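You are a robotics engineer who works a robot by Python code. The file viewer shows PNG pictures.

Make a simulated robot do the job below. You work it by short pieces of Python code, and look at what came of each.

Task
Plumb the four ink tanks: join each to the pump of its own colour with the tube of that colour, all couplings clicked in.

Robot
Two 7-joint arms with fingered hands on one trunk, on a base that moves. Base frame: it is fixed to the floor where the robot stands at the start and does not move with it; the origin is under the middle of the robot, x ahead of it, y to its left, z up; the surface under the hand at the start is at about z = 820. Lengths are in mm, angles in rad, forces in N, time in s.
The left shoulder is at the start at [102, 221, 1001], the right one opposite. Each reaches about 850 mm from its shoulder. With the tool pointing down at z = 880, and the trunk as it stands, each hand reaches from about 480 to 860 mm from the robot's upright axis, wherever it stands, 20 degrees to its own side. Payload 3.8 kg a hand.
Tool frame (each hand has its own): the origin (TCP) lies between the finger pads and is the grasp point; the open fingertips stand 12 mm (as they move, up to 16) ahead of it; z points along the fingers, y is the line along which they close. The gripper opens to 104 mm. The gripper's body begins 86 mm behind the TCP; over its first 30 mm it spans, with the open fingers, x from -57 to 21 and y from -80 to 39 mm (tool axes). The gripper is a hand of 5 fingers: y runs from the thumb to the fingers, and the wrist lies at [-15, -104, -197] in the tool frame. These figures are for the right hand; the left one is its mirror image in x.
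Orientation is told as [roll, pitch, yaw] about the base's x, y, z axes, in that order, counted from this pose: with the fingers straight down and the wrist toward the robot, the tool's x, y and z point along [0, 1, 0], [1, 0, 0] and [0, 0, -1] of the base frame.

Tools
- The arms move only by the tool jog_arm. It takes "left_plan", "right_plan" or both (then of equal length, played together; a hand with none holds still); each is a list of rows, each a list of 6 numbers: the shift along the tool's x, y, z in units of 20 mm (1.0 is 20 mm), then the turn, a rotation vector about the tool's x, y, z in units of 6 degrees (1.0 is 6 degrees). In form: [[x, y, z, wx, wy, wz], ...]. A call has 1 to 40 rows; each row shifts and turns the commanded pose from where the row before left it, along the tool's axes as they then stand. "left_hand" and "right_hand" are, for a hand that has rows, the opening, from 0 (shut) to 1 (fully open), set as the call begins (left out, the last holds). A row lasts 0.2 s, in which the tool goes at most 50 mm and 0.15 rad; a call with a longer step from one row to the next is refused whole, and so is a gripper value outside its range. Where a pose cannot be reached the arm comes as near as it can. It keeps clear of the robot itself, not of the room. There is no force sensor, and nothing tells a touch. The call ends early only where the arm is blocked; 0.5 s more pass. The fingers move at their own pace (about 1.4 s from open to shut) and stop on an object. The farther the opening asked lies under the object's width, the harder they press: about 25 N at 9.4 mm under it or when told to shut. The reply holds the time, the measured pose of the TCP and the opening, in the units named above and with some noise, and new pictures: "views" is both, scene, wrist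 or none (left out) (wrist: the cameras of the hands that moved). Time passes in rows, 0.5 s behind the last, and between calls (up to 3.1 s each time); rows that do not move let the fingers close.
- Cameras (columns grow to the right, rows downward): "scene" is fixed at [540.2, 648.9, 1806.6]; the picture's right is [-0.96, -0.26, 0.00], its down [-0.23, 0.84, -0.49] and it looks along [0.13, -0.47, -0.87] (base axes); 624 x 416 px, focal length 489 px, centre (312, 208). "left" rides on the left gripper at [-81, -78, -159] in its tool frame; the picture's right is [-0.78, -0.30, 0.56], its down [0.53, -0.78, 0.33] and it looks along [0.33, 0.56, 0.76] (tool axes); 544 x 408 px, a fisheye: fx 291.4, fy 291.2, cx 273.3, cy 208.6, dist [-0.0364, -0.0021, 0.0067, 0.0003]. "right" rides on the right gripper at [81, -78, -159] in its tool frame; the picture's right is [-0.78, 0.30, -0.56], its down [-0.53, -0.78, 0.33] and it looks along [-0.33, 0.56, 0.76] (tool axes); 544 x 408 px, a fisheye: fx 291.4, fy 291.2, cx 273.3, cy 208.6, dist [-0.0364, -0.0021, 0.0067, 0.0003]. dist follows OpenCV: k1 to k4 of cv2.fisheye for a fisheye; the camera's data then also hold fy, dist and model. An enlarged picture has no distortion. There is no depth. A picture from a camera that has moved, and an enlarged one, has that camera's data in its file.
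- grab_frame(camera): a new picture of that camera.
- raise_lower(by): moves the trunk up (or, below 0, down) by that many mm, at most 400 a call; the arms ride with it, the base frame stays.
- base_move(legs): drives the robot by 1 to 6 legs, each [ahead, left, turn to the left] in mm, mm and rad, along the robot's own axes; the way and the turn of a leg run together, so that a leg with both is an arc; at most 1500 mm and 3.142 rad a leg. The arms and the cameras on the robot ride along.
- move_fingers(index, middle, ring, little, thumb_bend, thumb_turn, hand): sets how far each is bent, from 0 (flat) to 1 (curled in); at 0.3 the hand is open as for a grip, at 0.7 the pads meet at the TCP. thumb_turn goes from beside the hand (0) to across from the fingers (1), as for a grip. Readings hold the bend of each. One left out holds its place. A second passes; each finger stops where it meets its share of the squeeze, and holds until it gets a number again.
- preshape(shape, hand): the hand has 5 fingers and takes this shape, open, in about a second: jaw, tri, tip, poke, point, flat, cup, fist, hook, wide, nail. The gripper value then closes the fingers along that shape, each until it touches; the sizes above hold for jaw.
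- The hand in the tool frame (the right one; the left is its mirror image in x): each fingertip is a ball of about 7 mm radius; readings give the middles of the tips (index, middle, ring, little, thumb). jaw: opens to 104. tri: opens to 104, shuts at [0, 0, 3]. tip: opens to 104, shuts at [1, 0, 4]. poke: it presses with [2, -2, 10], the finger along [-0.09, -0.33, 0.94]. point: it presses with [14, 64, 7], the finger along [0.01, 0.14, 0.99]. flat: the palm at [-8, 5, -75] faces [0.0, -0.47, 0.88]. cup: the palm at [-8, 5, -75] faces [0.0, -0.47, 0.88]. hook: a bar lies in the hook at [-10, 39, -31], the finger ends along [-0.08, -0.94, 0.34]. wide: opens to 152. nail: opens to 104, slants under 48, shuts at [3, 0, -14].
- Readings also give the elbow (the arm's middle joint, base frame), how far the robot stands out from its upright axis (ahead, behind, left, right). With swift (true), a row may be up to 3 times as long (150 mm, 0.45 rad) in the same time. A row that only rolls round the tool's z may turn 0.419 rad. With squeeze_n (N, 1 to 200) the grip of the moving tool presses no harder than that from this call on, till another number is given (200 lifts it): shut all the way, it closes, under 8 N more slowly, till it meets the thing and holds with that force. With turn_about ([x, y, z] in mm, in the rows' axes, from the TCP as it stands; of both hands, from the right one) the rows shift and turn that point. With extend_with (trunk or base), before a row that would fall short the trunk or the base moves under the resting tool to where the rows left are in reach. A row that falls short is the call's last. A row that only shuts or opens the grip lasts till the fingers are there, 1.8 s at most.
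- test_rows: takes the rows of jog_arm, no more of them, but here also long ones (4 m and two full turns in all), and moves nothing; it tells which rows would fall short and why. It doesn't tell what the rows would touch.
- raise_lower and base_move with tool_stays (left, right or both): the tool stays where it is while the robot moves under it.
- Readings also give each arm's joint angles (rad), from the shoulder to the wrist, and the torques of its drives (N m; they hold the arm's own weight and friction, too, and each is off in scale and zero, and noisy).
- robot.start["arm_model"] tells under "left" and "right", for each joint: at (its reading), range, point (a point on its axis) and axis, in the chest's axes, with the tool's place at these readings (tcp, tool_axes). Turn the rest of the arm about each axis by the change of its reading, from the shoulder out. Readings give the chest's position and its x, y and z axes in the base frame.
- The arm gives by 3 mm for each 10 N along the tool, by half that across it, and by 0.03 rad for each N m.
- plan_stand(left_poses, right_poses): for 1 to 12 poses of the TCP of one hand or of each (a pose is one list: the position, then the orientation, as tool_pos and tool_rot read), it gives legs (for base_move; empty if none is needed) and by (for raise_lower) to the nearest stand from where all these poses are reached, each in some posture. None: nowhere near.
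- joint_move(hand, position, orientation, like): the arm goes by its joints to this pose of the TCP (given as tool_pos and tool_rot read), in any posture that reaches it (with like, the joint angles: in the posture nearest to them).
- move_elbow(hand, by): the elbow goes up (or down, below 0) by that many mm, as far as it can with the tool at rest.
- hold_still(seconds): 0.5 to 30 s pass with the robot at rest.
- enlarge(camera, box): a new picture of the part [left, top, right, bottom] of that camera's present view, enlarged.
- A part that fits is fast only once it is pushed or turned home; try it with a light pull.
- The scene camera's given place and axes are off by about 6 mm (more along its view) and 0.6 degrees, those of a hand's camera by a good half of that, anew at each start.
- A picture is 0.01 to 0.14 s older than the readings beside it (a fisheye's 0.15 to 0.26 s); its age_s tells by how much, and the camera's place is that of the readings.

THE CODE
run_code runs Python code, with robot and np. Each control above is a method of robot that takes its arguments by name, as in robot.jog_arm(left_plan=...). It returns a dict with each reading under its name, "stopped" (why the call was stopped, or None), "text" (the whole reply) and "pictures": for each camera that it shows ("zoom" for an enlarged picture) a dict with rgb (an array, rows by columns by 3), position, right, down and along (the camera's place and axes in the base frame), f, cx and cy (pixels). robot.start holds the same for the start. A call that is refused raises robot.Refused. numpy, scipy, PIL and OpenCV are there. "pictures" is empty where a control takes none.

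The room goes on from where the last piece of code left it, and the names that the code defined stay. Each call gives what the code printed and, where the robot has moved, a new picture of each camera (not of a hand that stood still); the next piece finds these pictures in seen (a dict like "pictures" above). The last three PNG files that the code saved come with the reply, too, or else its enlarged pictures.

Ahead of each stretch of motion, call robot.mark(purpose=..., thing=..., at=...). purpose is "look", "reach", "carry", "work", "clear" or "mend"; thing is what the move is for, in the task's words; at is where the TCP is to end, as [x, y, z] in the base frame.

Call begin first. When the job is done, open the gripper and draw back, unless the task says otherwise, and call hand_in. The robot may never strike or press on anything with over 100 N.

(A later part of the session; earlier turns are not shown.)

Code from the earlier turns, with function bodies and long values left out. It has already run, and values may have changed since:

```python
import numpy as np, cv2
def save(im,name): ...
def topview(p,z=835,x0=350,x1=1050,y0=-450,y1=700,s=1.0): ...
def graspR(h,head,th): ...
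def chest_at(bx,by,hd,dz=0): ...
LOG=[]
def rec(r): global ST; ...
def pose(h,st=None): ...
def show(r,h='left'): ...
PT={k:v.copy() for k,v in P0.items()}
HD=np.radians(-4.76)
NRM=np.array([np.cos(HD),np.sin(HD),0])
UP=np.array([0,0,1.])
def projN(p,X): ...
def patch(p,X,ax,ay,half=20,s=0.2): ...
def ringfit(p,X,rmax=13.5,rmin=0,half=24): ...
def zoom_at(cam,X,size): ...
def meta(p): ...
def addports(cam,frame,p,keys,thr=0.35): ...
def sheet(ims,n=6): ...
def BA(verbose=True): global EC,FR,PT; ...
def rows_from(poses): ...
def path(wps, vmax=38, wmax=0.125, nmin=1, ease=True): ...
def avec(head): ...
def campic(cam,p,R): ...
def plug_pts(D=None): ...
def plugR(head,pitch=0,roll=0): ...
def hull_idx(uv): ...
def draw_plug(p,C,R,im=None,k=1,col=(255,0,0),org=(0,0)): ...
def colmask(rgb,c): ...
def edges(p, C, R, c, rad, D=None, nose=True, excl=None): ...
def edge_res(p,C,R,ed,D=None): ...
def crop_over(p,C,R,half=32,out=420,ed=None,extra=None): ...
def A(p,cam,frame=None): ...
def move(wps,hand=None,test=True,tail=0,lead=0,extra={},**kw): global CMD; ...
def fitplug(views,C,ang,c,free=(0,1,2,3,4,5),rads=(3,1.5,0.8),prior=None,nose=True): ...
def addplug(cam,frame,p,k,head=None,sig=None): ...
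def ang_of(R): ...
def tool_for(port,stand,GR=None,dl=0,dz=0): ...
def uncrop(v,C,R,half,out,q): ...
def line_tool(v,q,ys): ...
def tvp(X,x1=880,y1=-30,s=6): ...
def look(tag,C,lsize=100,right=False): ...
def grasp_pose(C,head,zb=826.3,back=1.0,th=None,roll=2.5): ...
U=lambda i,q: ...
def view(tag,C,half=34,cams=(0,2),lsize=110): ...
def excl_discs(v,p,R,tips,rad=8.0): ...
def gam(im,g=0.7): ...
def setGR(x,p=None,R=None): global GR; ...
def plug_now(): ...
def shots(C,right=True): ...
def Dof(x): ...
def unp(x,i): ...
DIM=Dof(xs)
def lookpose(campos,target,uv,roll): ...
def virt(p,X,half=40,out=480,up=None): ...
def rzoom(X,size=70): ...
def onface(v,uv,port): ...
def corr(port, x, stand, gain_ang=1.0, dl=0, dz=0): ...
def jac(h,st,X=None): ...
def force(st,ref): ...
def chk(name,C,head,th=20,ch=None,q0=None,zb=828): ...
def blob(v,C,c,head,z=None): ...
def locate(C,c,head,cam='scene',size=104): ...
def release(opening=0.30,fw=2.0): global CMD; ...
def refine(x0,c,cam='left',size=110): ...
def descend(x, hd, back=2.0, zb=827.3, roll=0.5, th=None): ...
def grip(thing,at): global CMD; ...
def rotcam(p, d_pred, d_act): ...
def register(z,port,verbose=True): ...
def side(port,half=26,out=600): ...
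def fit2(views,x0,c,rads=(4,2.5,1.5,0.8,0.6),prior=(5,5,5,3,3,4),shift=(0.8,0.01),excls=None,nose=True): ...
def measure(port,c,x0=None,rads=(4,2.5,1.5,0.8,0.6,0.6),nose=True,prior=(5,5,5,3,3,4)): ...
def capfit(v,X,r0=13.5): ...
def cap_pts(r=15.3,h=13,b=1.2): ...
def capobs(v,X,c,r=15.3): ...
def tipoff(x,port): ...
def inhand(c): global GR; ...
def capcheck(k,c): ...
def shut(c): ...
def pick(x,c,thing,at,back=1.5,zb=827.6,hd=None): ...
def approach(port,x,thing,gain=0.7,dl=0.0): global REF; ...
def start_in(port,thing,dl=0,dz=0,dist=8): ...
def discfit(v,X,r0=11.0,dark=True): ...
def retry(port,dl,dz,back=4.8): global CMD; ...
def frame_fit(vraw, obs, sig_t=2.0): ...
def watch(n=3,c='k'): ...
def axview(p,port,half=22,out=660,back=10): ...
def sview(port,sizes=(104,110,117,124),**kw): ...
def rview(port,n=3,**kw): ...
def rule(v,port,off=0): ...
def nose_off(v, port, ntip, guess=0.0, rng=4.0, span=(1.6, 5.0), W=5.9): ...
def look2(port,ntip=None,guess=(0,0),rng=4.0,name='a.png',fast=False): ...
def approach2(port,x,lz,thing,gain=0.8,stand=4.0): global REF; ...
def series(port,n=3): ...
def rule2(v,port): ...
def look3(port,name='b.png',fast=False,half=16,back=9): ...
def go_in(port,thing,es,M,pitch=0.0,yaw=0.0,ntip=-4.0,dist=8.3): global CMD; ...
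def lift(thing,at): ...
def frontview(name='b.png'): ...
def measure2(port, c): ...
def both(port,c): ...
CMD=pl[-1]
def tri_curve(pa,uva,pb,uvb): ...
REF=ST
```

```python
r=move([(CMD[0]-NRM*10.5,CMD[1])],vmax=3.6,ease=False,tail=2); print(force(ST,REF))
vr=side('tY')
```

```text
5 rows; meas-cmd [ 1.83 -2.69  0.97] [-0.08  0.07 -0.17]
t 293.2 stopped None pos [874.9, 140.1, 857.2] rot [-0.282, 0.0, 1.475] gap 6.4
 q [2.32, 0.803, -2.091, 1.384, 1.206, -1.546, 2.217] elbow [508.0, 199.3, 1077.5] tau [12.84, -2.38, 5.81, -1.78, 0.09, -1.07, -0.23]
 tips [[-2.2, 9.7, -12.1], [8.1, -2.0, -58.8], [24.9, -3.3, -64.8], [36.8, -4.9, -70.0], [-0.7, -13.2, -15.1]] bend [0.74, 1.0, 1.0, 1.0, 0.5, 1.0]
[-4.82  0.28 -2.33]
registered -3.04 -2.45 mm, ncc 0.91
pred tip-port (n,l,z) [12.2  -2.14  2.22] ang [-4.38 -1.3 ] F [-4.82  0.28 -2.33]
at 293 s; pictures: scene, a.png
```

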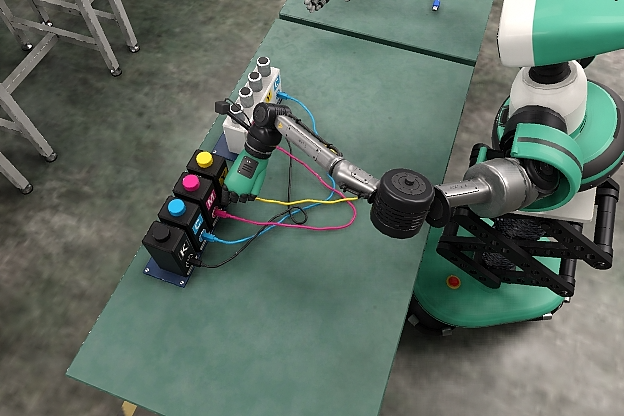

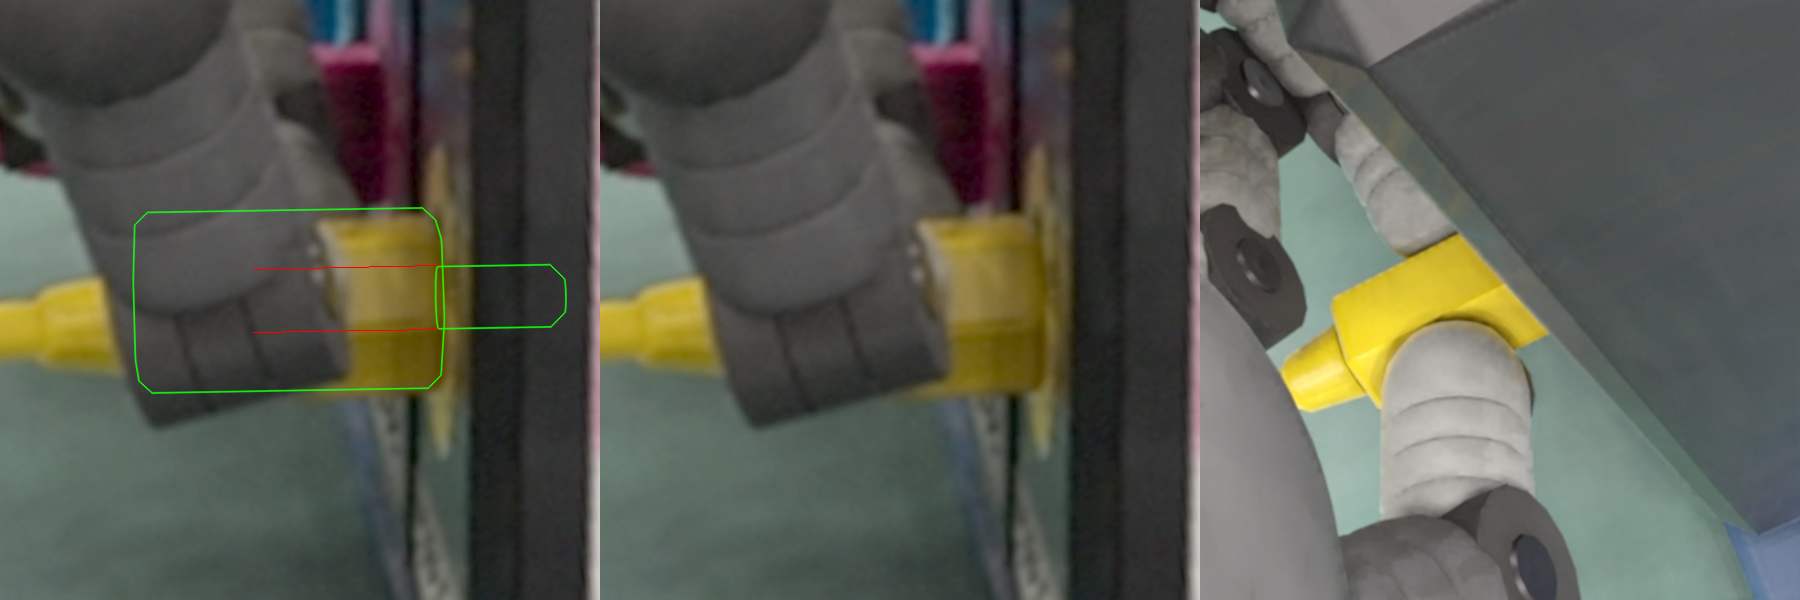

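```python
release(opening=0.24)
E=np.array([680,215,1000.])
robot.mark(purpose='clear',thing='tubes and tanks',at=[float(v) for v in E])
r=move([(np.array([815,150,930.]),graspR('left',-12,18)),(E,graspR('left',-35,22))],hand=1.0,tail=2)
a=zoom_at('scene',(PT['tC']+PT['tM'])/2-NRM*15,150)['rgb']; b=zoom_at('scene',(PT['pK']+PT['pY'])/2-NRM*15,120)['rgb']
save(gam(cv2.resize(np.hstack([a,b]),None,fx=1.4,fy=1.4,interpolation=cv2.INTER_CUBIC),0.7),'a.png')
ims=[]
for k in ['tK','tC','tM','tY','pM','pK','pY','pC']:
    zr=register(rzoom(PT[k]-NRM*12+UP*5,70 if k[0]=='t' else 80),k,verbose=False); v=virt(zr,PT[k]-NRM*16,half=26,out=400); im=gam(v['rgb'],0.6).copy()
    draw_plug(v,PT[k]-NRM*DIM['L']/2,plugR(np.degrees(HD)),im,col=(0,255,0)); cv2.putText(im,k,(5,20),0,0.7,(255,255,255),2); ims.append(im)
save(sheet(ims,4),'b.png')
S=A(robot.grab_frame(camera='scene')['pictures']['scene'],'scene'); save(topview(S,z=835,x0=520,x1=1020,y0=-280,y1=450,s=1.9),'c.png')
```

```text
t 294.8 stopped None pos [860.3, 141.8, 883.1] rot [-0.278, 0.001, 1.479] gap 26.3
 q [2.372, 0.841, -2.066, 1.44, 1.21, -1.611, 2.197] elbow [497.0, 209.7, 1088.3] tau [14.3, -3.83, 7.26, -2.52, -0.71, -0.22, -0.06]
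 tips [[-2.1, 20.3, -14.2], [8.1, -4.0, -48.3], [25.1, -6.3, -57.5], [37.0, -8.3, -62.8], [-2.5, -21.3, -14.9]] bend [0.71, 0.93, 0.96, 0.97, 0.5, 1.0]
10 rows; meas-cmd [ 1.  -0.6  0.8] [-0.01  0.08 -0.05]
t 297.3 stopped None pos [681.0, 214.4, 1000.8] rot [-0.383, 0.001, 0.959] gap 97.3
 q [2.768, 1.682, -1.813, 2.131, 1.189, -1.731, 1.484] elbow [312.2, 322.0, 995.7] tau [5.45, -9.53, 6.64, -1.11, -0.58, 0.41, 0.0]
 tips [[0.2, 58.5, 2.2], [8.1, -4.0, -48.3], [24.4, -7.0, -55.0], [36.6, -7.3, -61.4], [0.0, -59.9, 0.8]] bend [0.3, 0.93, 0.95, 0.96, 0.35, 0.97]
at 302 s; pictures: scene, left, a.png, b.png, c.png
```

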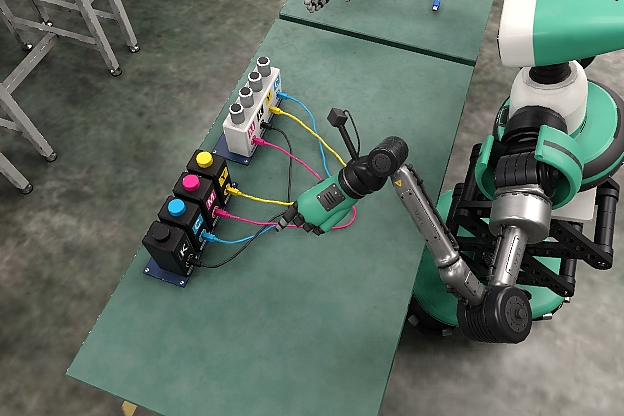

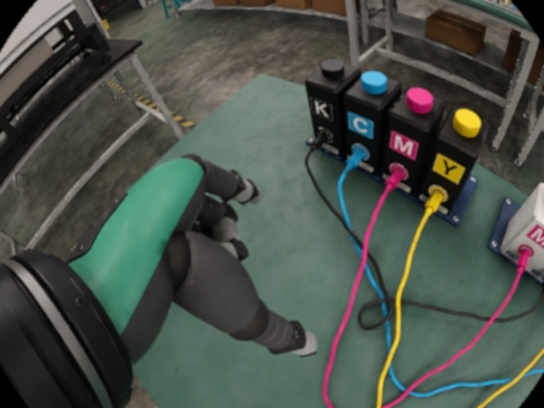

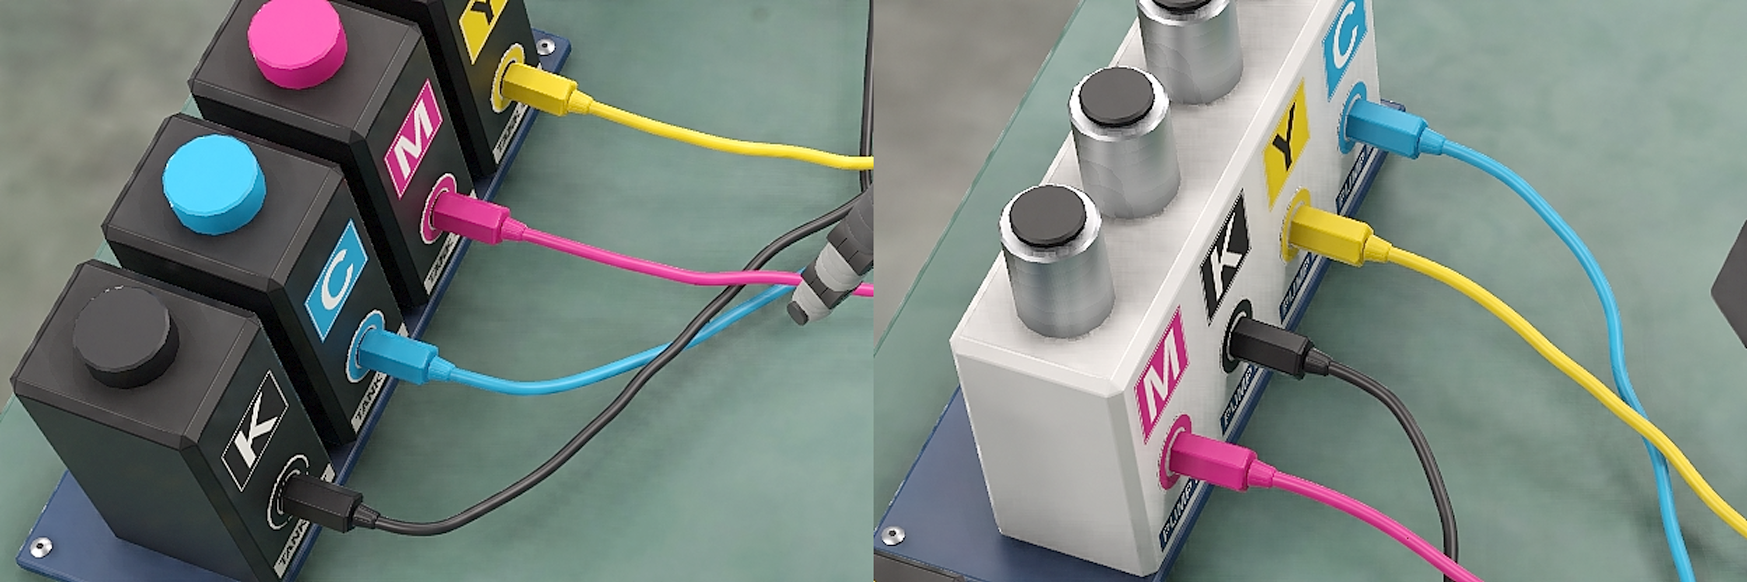

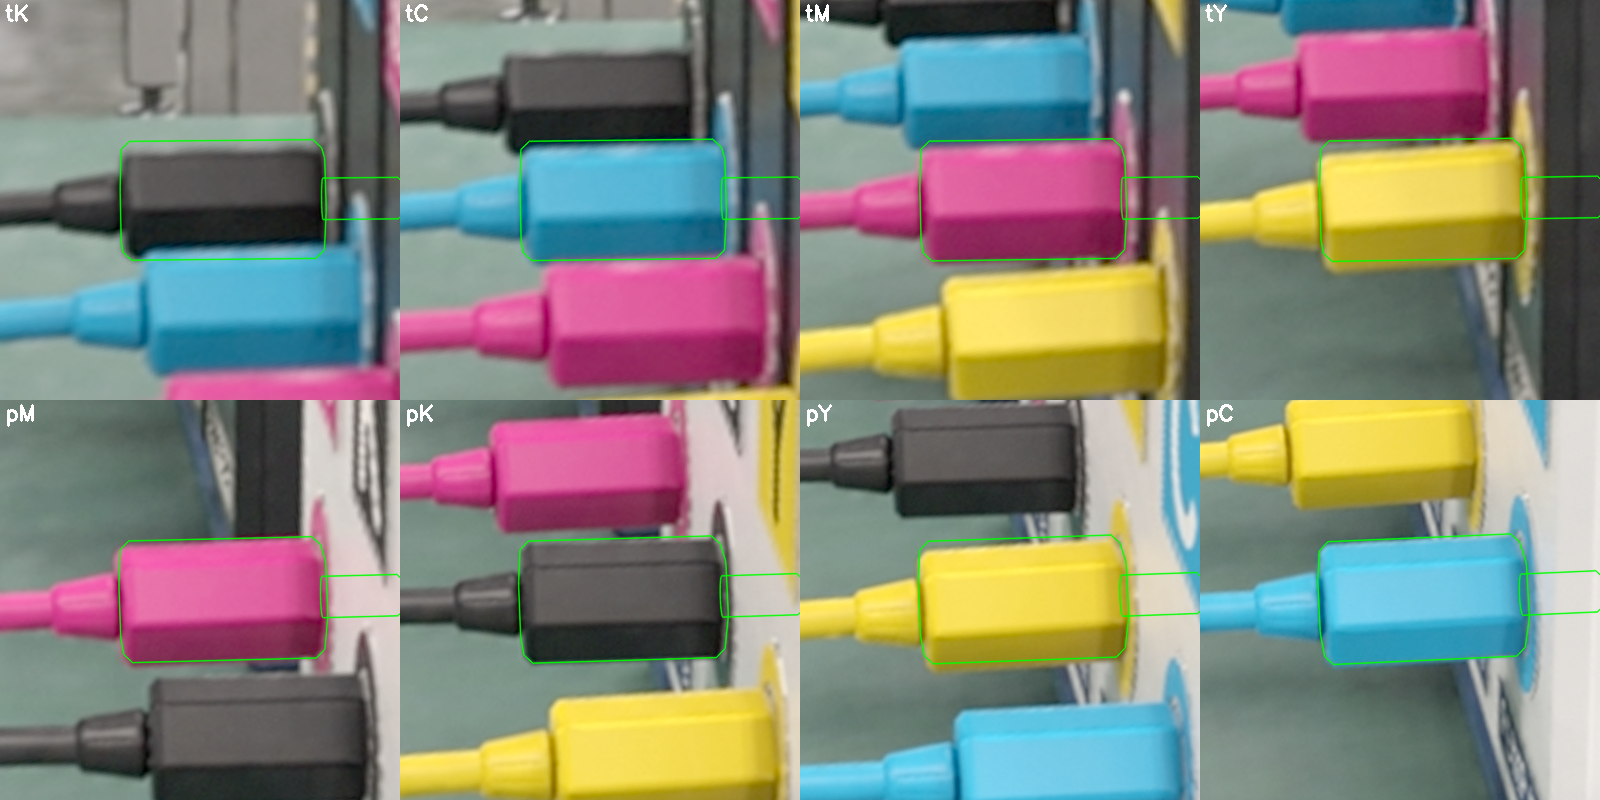

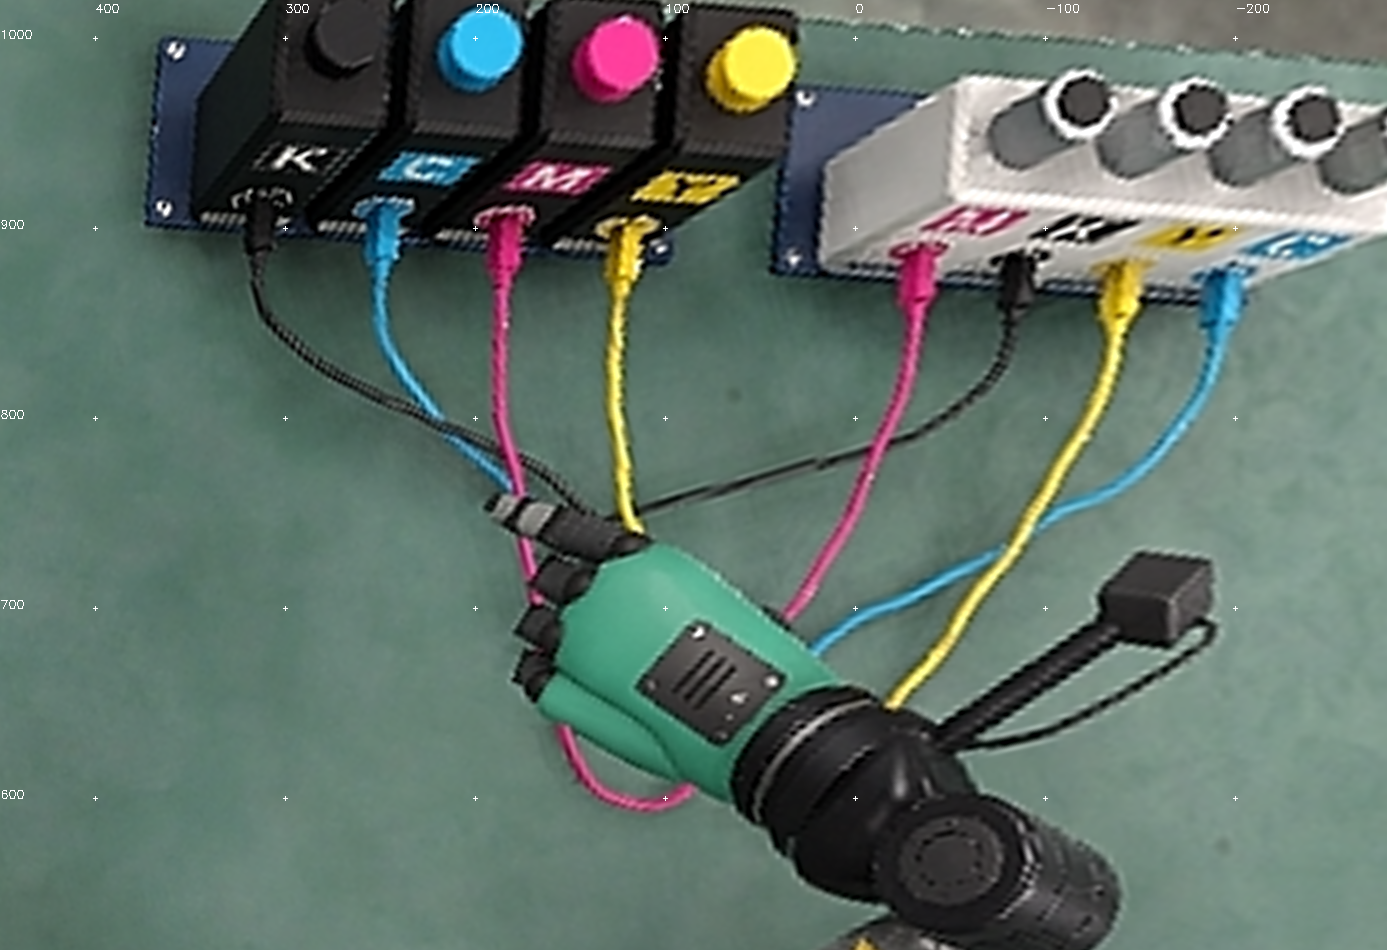

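Request:
hand_in()

```text
Handed in.
```

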